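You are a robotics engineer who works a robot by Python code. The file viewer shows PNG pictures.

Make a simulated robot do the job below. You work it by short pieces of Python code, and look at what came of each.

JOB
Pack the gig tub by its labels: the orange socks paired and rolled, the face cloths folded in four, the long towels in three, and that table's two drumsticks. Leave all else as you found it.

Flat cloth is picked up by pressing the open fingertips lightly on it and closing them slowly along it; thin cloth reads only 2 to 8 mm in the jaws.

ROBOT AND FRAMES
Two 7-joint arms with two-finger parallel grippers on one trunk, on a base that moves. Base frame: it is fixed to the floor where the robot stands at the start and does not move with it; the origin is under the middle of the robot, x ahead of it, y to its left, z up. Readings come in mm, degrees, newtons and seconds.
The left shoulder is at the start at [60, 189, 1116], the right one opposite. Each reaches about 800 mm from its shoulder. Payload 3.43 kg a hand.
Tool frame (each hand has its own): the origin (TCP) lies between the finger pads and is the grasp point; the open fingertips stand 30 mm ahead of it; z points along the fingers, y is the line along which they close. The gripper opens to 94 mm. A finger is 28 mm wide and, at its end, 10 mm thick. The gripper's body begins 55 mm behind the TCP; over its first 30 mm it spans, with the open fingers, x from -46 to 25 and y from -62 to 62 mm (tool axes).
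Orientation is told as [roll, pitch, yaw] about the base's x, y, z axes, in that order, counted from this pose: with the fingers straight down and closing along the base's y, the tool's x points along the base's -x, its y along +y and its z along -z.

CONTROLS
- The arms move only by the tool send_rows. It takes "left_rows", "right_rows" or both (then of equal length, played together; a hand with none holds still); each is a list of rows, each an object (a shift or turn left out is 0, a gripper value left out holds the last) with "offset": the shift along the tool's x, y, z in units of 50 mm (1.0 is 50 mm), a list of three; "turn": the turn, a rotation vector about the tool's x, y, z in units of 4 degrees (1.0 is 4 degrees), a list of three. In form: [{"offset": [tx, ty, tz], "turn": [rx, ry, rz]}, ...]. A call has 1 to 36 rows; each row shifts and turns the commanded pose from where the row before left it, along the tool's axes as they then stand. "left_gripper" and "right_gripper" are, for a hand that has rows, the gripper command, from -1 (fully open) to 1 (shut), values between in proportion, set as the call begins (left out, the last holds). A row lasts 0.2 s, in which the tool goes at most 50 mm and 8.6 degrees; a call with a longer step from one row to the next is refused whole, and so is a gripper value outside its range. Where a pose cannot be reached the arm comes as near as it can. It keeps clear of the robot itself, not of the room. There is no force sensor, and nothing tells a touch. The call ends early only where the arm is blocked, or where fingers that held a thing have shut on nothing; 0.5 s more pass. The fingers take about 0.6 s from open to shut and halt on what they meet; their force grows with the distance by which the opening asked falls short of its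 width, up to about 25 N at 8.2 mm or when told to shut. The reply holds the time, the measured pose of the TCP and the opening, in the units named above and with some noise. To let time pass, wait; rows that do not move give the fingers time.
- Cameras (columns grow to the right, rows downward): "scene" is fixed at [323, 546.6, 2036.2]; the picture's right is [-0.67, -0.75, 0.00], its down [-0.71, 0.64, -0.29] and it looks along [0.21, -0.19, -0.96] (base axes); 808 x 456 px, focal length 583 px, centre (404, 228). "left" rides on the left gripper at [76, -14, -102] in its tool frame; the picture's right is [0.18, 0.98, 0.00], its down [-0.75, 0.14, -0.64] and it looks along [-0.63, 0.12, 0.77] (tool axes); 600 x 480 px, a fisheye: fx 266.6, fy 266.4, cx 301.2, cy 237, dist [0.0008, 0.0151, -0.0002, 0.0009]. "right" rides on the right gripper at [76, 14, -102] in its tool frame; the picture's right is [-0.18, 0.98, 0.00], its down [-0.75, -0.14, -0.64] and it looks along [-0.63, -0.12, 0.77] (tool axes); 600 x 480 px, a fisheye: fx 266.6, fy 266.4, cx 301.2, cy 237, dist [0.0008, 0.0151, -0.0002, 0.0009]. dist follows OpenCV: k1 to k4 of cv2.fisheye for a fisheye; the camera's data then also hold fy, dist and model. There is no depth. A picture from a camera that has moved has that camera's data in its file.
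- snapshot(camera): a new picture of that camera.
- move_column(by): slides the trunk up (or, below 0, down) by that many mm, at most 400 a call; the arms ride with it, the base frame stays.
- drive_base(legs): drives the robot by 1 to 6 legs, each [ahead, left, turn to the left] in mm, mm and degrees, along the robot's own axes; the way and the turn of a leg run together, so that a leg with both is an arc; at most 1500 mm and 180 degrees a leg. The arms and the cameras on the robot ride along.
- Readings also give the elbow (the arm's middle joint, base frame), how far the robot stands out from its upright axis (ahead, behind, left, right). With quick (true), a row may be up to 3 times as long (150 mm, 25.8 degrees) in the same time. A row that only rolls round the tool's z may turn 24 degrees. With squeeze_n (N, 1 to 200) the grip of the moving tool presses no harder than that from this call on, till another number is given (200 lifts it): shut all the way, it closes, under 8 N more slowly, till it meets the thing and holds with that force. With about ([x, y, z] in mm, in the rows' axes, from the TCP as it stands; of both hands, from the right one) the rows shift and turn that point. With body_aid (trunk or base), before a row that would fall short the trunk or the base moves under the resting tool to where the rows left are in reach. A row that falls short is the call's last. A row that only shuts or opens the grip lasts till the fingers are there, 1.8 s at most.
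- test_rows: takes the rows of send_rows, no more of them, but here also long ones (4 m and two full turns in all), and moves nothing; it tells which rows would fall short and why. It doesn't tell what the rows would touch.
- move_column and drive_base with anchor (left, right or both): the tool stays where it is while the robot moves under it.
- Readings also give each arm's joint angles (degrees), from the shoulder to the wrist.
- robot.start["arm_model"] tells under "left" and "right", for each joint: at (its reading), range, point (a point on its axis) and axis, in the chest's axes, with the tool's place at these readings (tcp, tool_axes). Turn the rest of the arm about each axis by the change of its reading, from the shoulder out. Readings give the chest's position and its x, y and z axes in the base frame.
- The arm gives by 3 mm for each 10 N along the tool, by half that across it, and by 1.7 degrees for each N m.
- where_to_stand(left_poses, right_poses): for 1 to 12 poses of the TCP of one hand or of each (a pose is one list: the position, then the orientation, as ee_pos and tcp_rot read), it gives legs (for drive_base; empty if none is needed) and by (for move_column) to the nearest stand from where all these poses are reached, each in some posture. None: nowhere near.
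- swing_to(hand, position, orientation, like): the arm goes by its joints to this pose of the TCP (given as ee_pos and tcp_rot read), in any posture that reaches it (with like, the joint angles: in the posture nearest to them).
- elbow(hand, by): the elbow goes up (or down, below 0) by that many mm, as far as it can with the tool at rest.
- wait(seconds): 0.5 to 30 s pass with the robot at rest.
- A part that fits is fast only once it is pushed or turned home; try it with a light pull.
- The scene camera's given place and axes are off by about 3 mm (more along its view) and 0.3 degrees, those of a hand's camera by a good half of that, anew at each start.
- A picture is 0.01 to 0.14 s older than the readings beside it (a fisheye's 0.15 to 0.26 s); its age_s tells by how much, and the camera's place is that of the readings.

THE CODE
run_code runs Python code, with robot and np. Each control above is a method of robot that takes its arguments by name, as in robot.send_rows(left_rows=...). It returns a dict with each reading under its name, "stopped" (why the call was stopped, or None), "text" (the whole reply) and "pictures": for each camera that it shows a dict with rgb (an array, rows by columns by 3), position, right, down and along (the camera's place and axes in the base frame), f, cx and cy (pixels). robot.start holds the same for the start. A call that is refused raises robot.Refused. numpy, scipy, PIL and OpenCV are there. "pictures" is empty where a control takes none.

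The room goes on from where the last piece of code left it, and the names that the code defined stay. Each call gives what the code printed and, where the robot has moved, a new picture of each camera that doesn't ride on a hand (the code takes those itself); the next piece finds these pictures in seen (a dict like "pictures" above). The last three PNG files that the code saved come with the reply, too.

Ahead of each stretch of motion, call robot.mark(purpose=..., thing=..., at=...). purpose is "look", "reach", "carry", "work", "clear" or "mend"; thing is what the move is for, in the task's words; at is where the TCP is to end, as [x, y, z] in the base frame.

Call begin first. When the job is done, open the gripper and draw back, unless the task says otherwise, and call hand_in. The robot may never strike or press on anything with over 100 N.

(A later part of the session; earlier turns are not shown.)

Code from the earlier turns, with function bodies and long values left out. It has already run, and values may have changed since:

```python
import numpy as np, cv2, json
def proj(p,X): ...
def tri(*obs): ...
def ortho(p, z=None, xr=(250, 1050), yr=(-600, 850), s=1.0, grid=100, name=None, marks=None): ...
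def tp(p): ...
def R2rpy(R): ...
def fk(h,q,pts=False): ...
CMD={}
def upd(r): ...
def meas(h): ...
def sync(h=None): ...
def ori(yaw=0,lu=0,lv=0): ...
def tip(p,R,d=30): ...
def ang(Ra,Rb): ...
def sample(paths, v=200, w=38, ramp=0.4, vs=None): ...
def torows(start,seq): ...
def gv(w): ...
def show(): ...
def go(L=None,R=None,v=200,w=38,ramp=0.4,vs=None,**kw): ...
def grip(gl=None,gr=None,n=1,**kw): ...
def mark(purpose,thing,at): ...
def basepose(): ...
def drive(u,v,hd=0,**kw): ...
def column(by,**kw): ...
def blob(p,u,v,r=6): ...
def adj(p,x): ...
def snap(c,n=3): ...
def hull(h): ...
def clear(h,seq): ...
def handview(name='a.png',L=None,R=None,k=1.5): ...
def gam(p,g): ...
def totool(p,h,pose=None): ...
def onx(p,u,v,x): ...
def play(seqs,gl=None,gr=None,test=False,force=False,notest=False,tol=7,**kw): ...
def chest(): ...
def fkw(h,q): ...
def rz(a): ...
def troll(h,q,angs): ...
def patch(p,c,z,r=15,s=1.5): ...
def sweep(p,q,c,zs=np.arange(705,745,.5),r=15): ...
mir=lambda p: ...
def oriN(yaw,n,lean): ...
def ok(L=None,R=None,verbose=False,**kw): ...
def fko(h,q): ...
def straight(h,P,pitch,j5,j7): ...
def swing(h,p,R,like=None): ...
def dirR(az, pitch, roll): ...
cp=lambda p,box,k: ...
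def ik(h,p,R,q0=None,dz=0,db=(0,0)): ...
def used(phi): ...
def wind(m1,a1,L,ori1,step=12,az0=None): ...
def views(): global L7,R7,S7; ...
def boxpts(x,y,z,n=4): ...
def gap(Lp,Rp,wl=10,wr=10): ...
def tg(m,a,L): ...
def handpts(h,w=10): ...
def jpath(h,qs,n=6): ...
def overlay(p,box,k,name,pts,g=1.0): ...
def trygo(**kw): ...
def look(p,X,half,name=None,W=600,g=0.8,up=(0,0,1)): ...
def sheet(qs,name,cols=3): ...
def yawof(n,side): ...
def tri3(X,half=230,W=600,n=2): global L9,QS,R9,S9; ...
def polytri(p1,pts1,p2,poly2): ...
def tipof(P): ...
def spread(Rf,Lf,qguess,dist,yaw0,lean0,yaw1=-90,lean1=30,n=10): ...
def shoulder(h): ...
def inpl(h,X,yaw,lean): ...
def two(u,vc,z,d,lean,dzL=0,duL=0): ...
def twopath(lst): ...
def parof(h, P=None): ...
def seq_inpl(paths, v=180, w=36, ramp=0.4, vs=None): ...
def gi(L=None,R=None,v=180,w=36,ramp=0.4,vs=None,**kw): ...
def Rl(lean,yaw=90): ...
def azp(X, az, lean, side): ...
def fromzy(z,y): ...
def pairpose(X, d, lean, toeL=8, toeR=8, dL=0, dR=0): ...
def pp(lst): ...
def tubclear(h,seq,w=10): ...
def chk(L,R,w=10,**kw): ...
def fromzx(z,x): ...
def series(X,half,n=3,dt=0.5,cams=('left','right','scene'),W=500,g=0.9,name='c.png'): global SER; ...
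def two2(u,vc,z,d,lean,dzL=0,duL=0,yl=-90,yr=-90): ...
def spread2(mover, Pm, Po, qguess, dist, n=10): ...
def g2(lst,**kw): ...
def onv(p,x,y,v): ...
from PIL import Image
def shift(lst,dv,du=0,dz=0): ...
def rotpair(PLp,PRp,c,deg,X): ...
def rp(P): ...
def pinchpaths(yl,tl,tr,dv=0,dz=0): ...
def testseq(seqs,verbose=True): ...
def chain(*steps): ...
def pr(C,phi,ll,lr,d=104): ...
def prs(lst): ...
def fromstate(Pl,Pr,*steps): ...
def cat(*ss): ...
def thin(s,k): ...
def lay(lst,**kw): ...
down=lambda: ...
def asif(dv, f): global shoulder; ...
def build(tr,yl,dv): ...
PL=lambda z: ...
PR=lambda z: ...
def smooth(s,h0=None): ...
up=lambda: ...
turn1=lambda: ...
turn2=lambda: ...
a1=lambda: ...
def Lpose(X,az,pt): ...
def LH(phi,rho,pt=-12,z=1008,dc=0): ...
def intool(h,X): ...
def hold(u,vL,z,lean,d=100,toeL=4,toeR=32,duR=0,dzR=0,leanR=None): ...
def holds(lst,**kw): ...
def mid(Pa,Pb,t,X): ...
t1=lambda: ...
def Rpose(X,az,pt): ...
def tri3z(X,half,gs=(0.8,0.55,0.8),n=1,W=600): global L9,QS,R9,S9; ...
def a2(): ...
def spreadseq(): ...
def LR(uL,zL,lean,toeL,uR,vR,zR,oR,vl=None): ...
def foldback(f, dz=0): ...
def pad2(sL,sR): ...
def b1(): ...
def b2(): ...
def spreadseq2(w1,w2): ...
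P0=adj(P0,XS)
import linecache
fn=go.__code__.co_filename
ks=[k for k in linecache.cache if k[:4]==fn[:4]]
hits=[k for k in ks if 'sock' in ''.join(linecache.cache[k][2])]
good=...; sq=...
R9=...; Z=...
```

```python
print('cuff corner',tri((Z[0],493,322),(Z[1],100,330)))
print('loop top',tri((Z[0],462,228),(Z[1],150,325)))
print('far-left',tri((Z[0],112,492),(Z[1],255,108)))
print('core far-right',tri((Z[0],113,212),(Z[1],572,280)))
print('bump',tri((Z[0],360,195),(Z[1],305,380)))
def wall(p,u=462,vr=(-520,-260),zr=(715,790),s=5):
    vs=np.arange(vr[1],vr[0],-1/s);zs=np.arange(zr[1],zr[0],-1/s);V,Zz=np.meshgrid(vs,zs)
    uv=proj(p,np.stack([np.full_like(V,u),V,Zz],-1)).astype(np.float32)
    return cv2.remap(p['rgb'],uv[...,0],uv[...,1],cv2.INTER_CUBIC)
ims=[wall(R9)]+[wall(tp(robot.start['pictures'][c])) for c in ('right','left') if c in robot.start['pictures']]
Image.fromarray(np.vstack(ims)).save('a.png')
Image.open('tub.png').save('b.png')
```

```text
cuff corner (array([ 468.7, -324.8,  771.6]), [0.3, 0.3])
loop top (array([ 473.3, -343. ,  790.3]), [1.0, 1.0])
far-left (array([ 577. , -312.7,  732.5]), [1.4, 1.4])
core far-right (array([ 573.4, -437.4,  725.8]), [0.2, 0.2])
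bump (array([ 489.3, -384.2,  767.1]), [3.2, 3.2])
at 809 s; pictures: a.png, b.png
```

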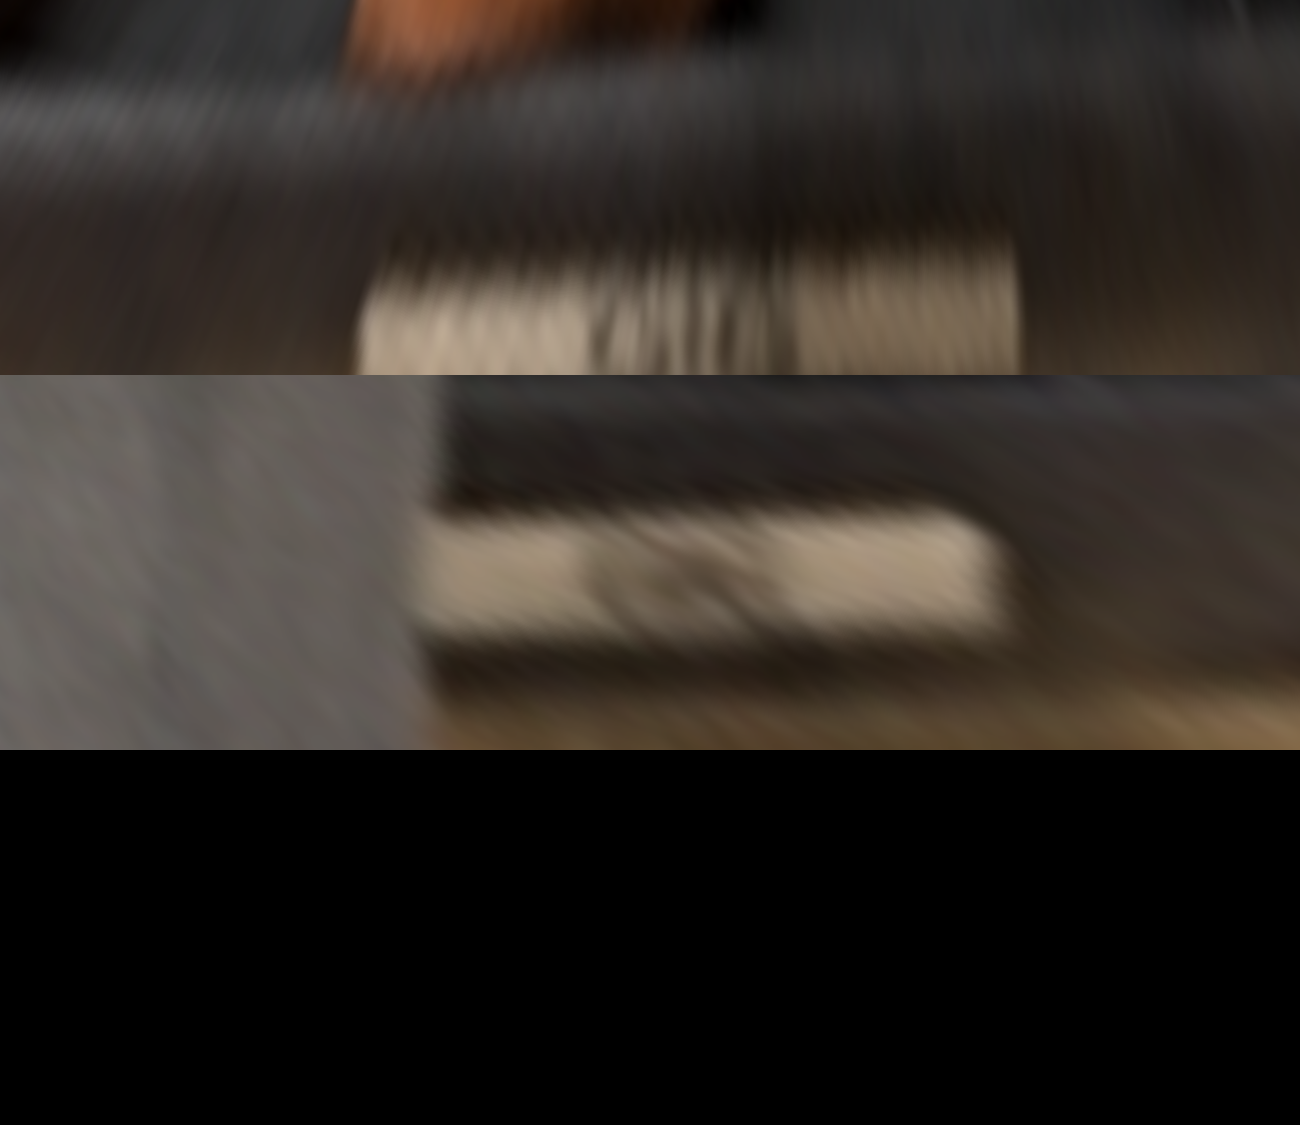

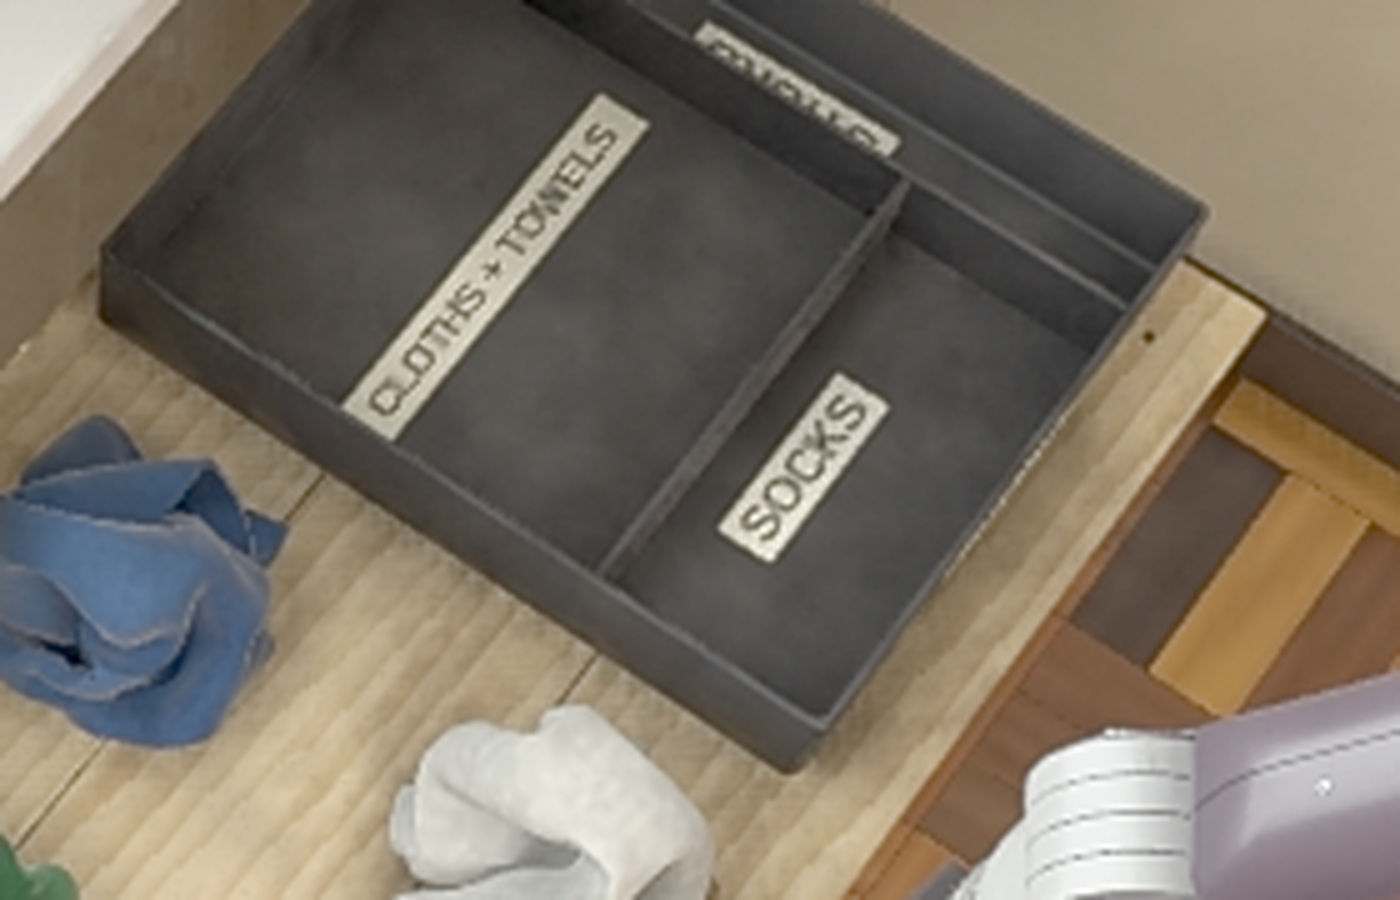

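```python
pa=parof('left');print(pa)
sq=seq_inpl({'left':[(540,-170,965,pa[3],22)]},v=140,w=30)
good=testseq(sq)
if good:
    mark('clear','long towels',sq['left'][-1][0])
    play(sq,gl=80);show()
    robot.wait(seconds=2)
    L9=snap('left',4);R9=snap('right',4);S9=snap('scene',4)
    Z=[look(p,(680,-390,745),270,W=700,g=0.7) for p in (L9,R9,S9)];sheet(Z,'c.png',3)
    a=ortho(gam(S9,.7),z=765,xr=(430,930),yr=(-620,-180),s=2);b=ortho(gam(P0,.7),z=765,xr=(430,930),yr=(-620,-180),s=2)
    Image.fromarray(np.hstack([a,b])).save('b.png')
```

```text
[ 628.         -248.          870.          -92.18730178   30.47839317]
8 1 every row is in reach
left [ 529.4 -166.8  991.7] z [ 0.37 -0.04 -0.93] y [ 0.93 -0.03  0.38] w 80.3 err [ 0.6  1.9 -1.1] 0.3 q [-7.0, 40.0, 41.0, 116.0, 0.0, -39.0, -85.0]
right [ 486.6 -448.5  979.2] z [ 0.14  0.02 -0.99] y [0.09 1.   0.04] w 80.3 err [ 0.7  2.4 -0.5] 0.4 q [-14.0, 6.0, 89.0, 80.0, 8.0, -3.0, 10.0]
base [ 173. -318.] -0.3 chest z 1340.2 t 811.4
at 813 s; pictures: scene, b.png
```

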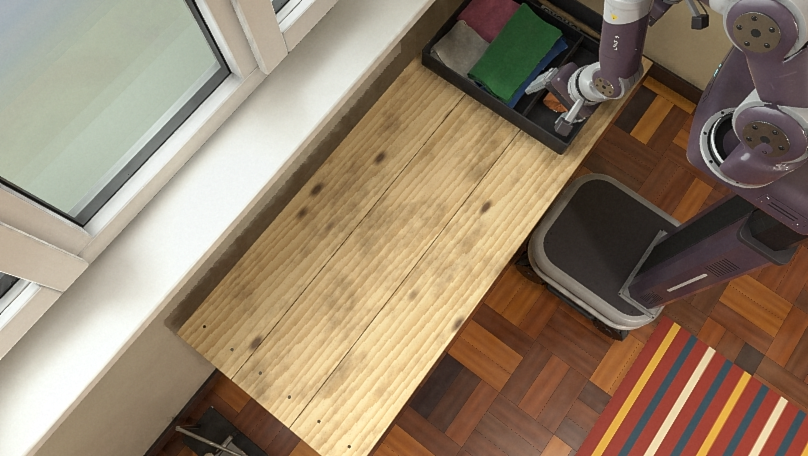

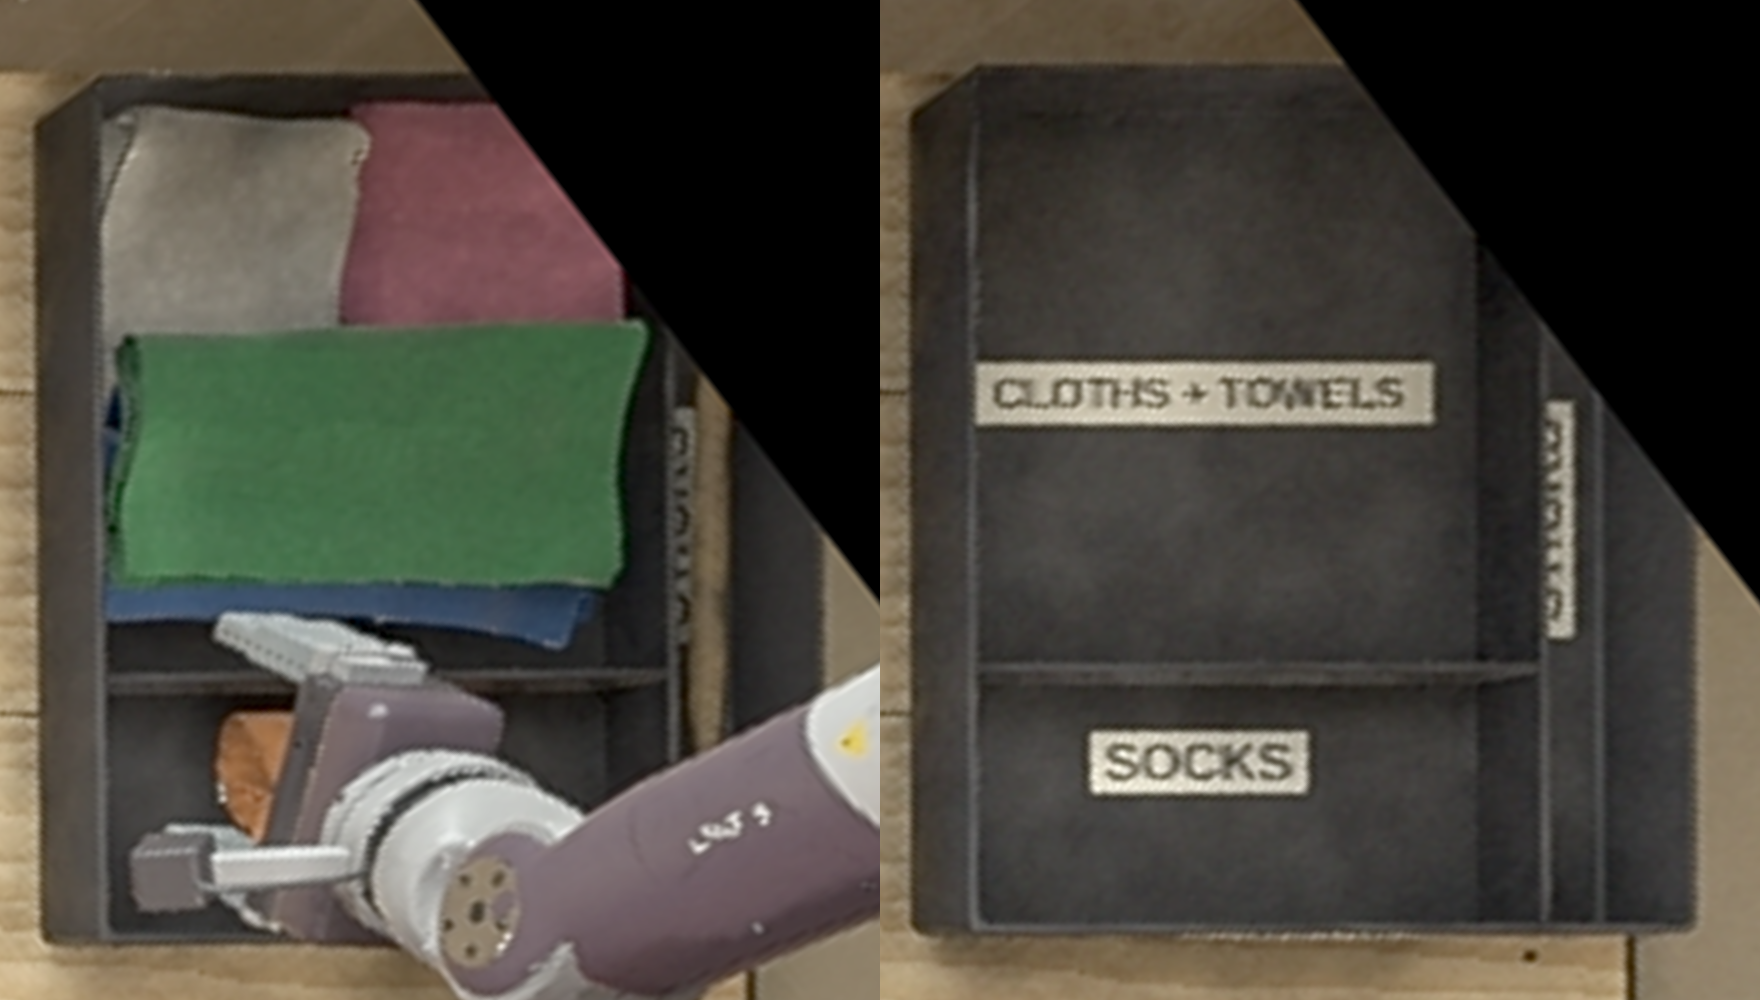

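View /workdir/runs/start0/c.png

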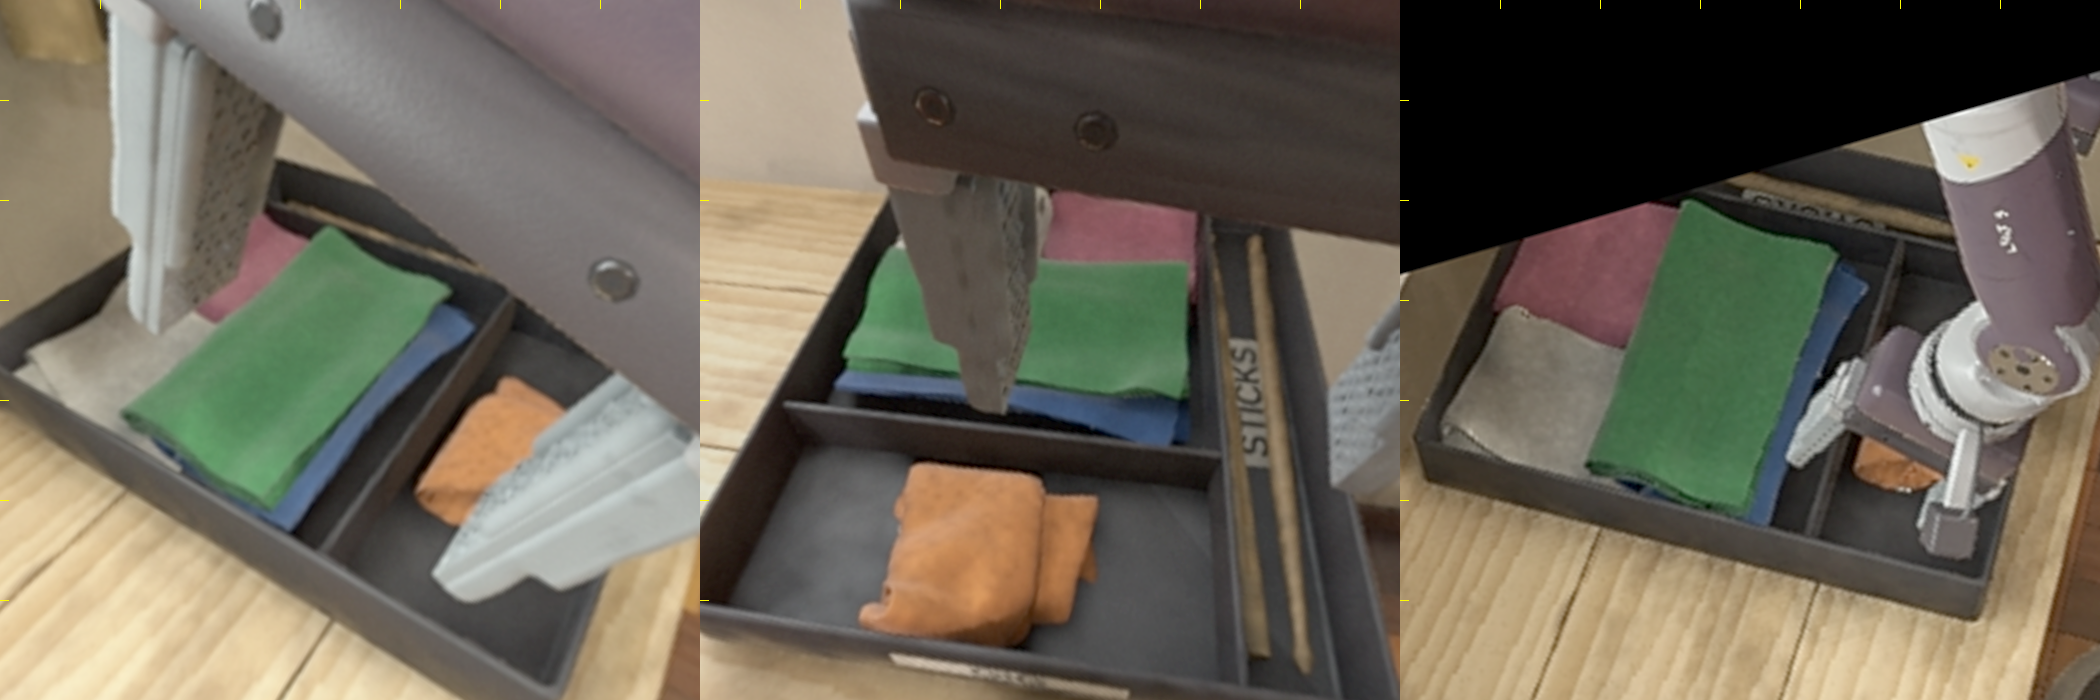

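Request:
hand_in()

```text
Handed in.
```

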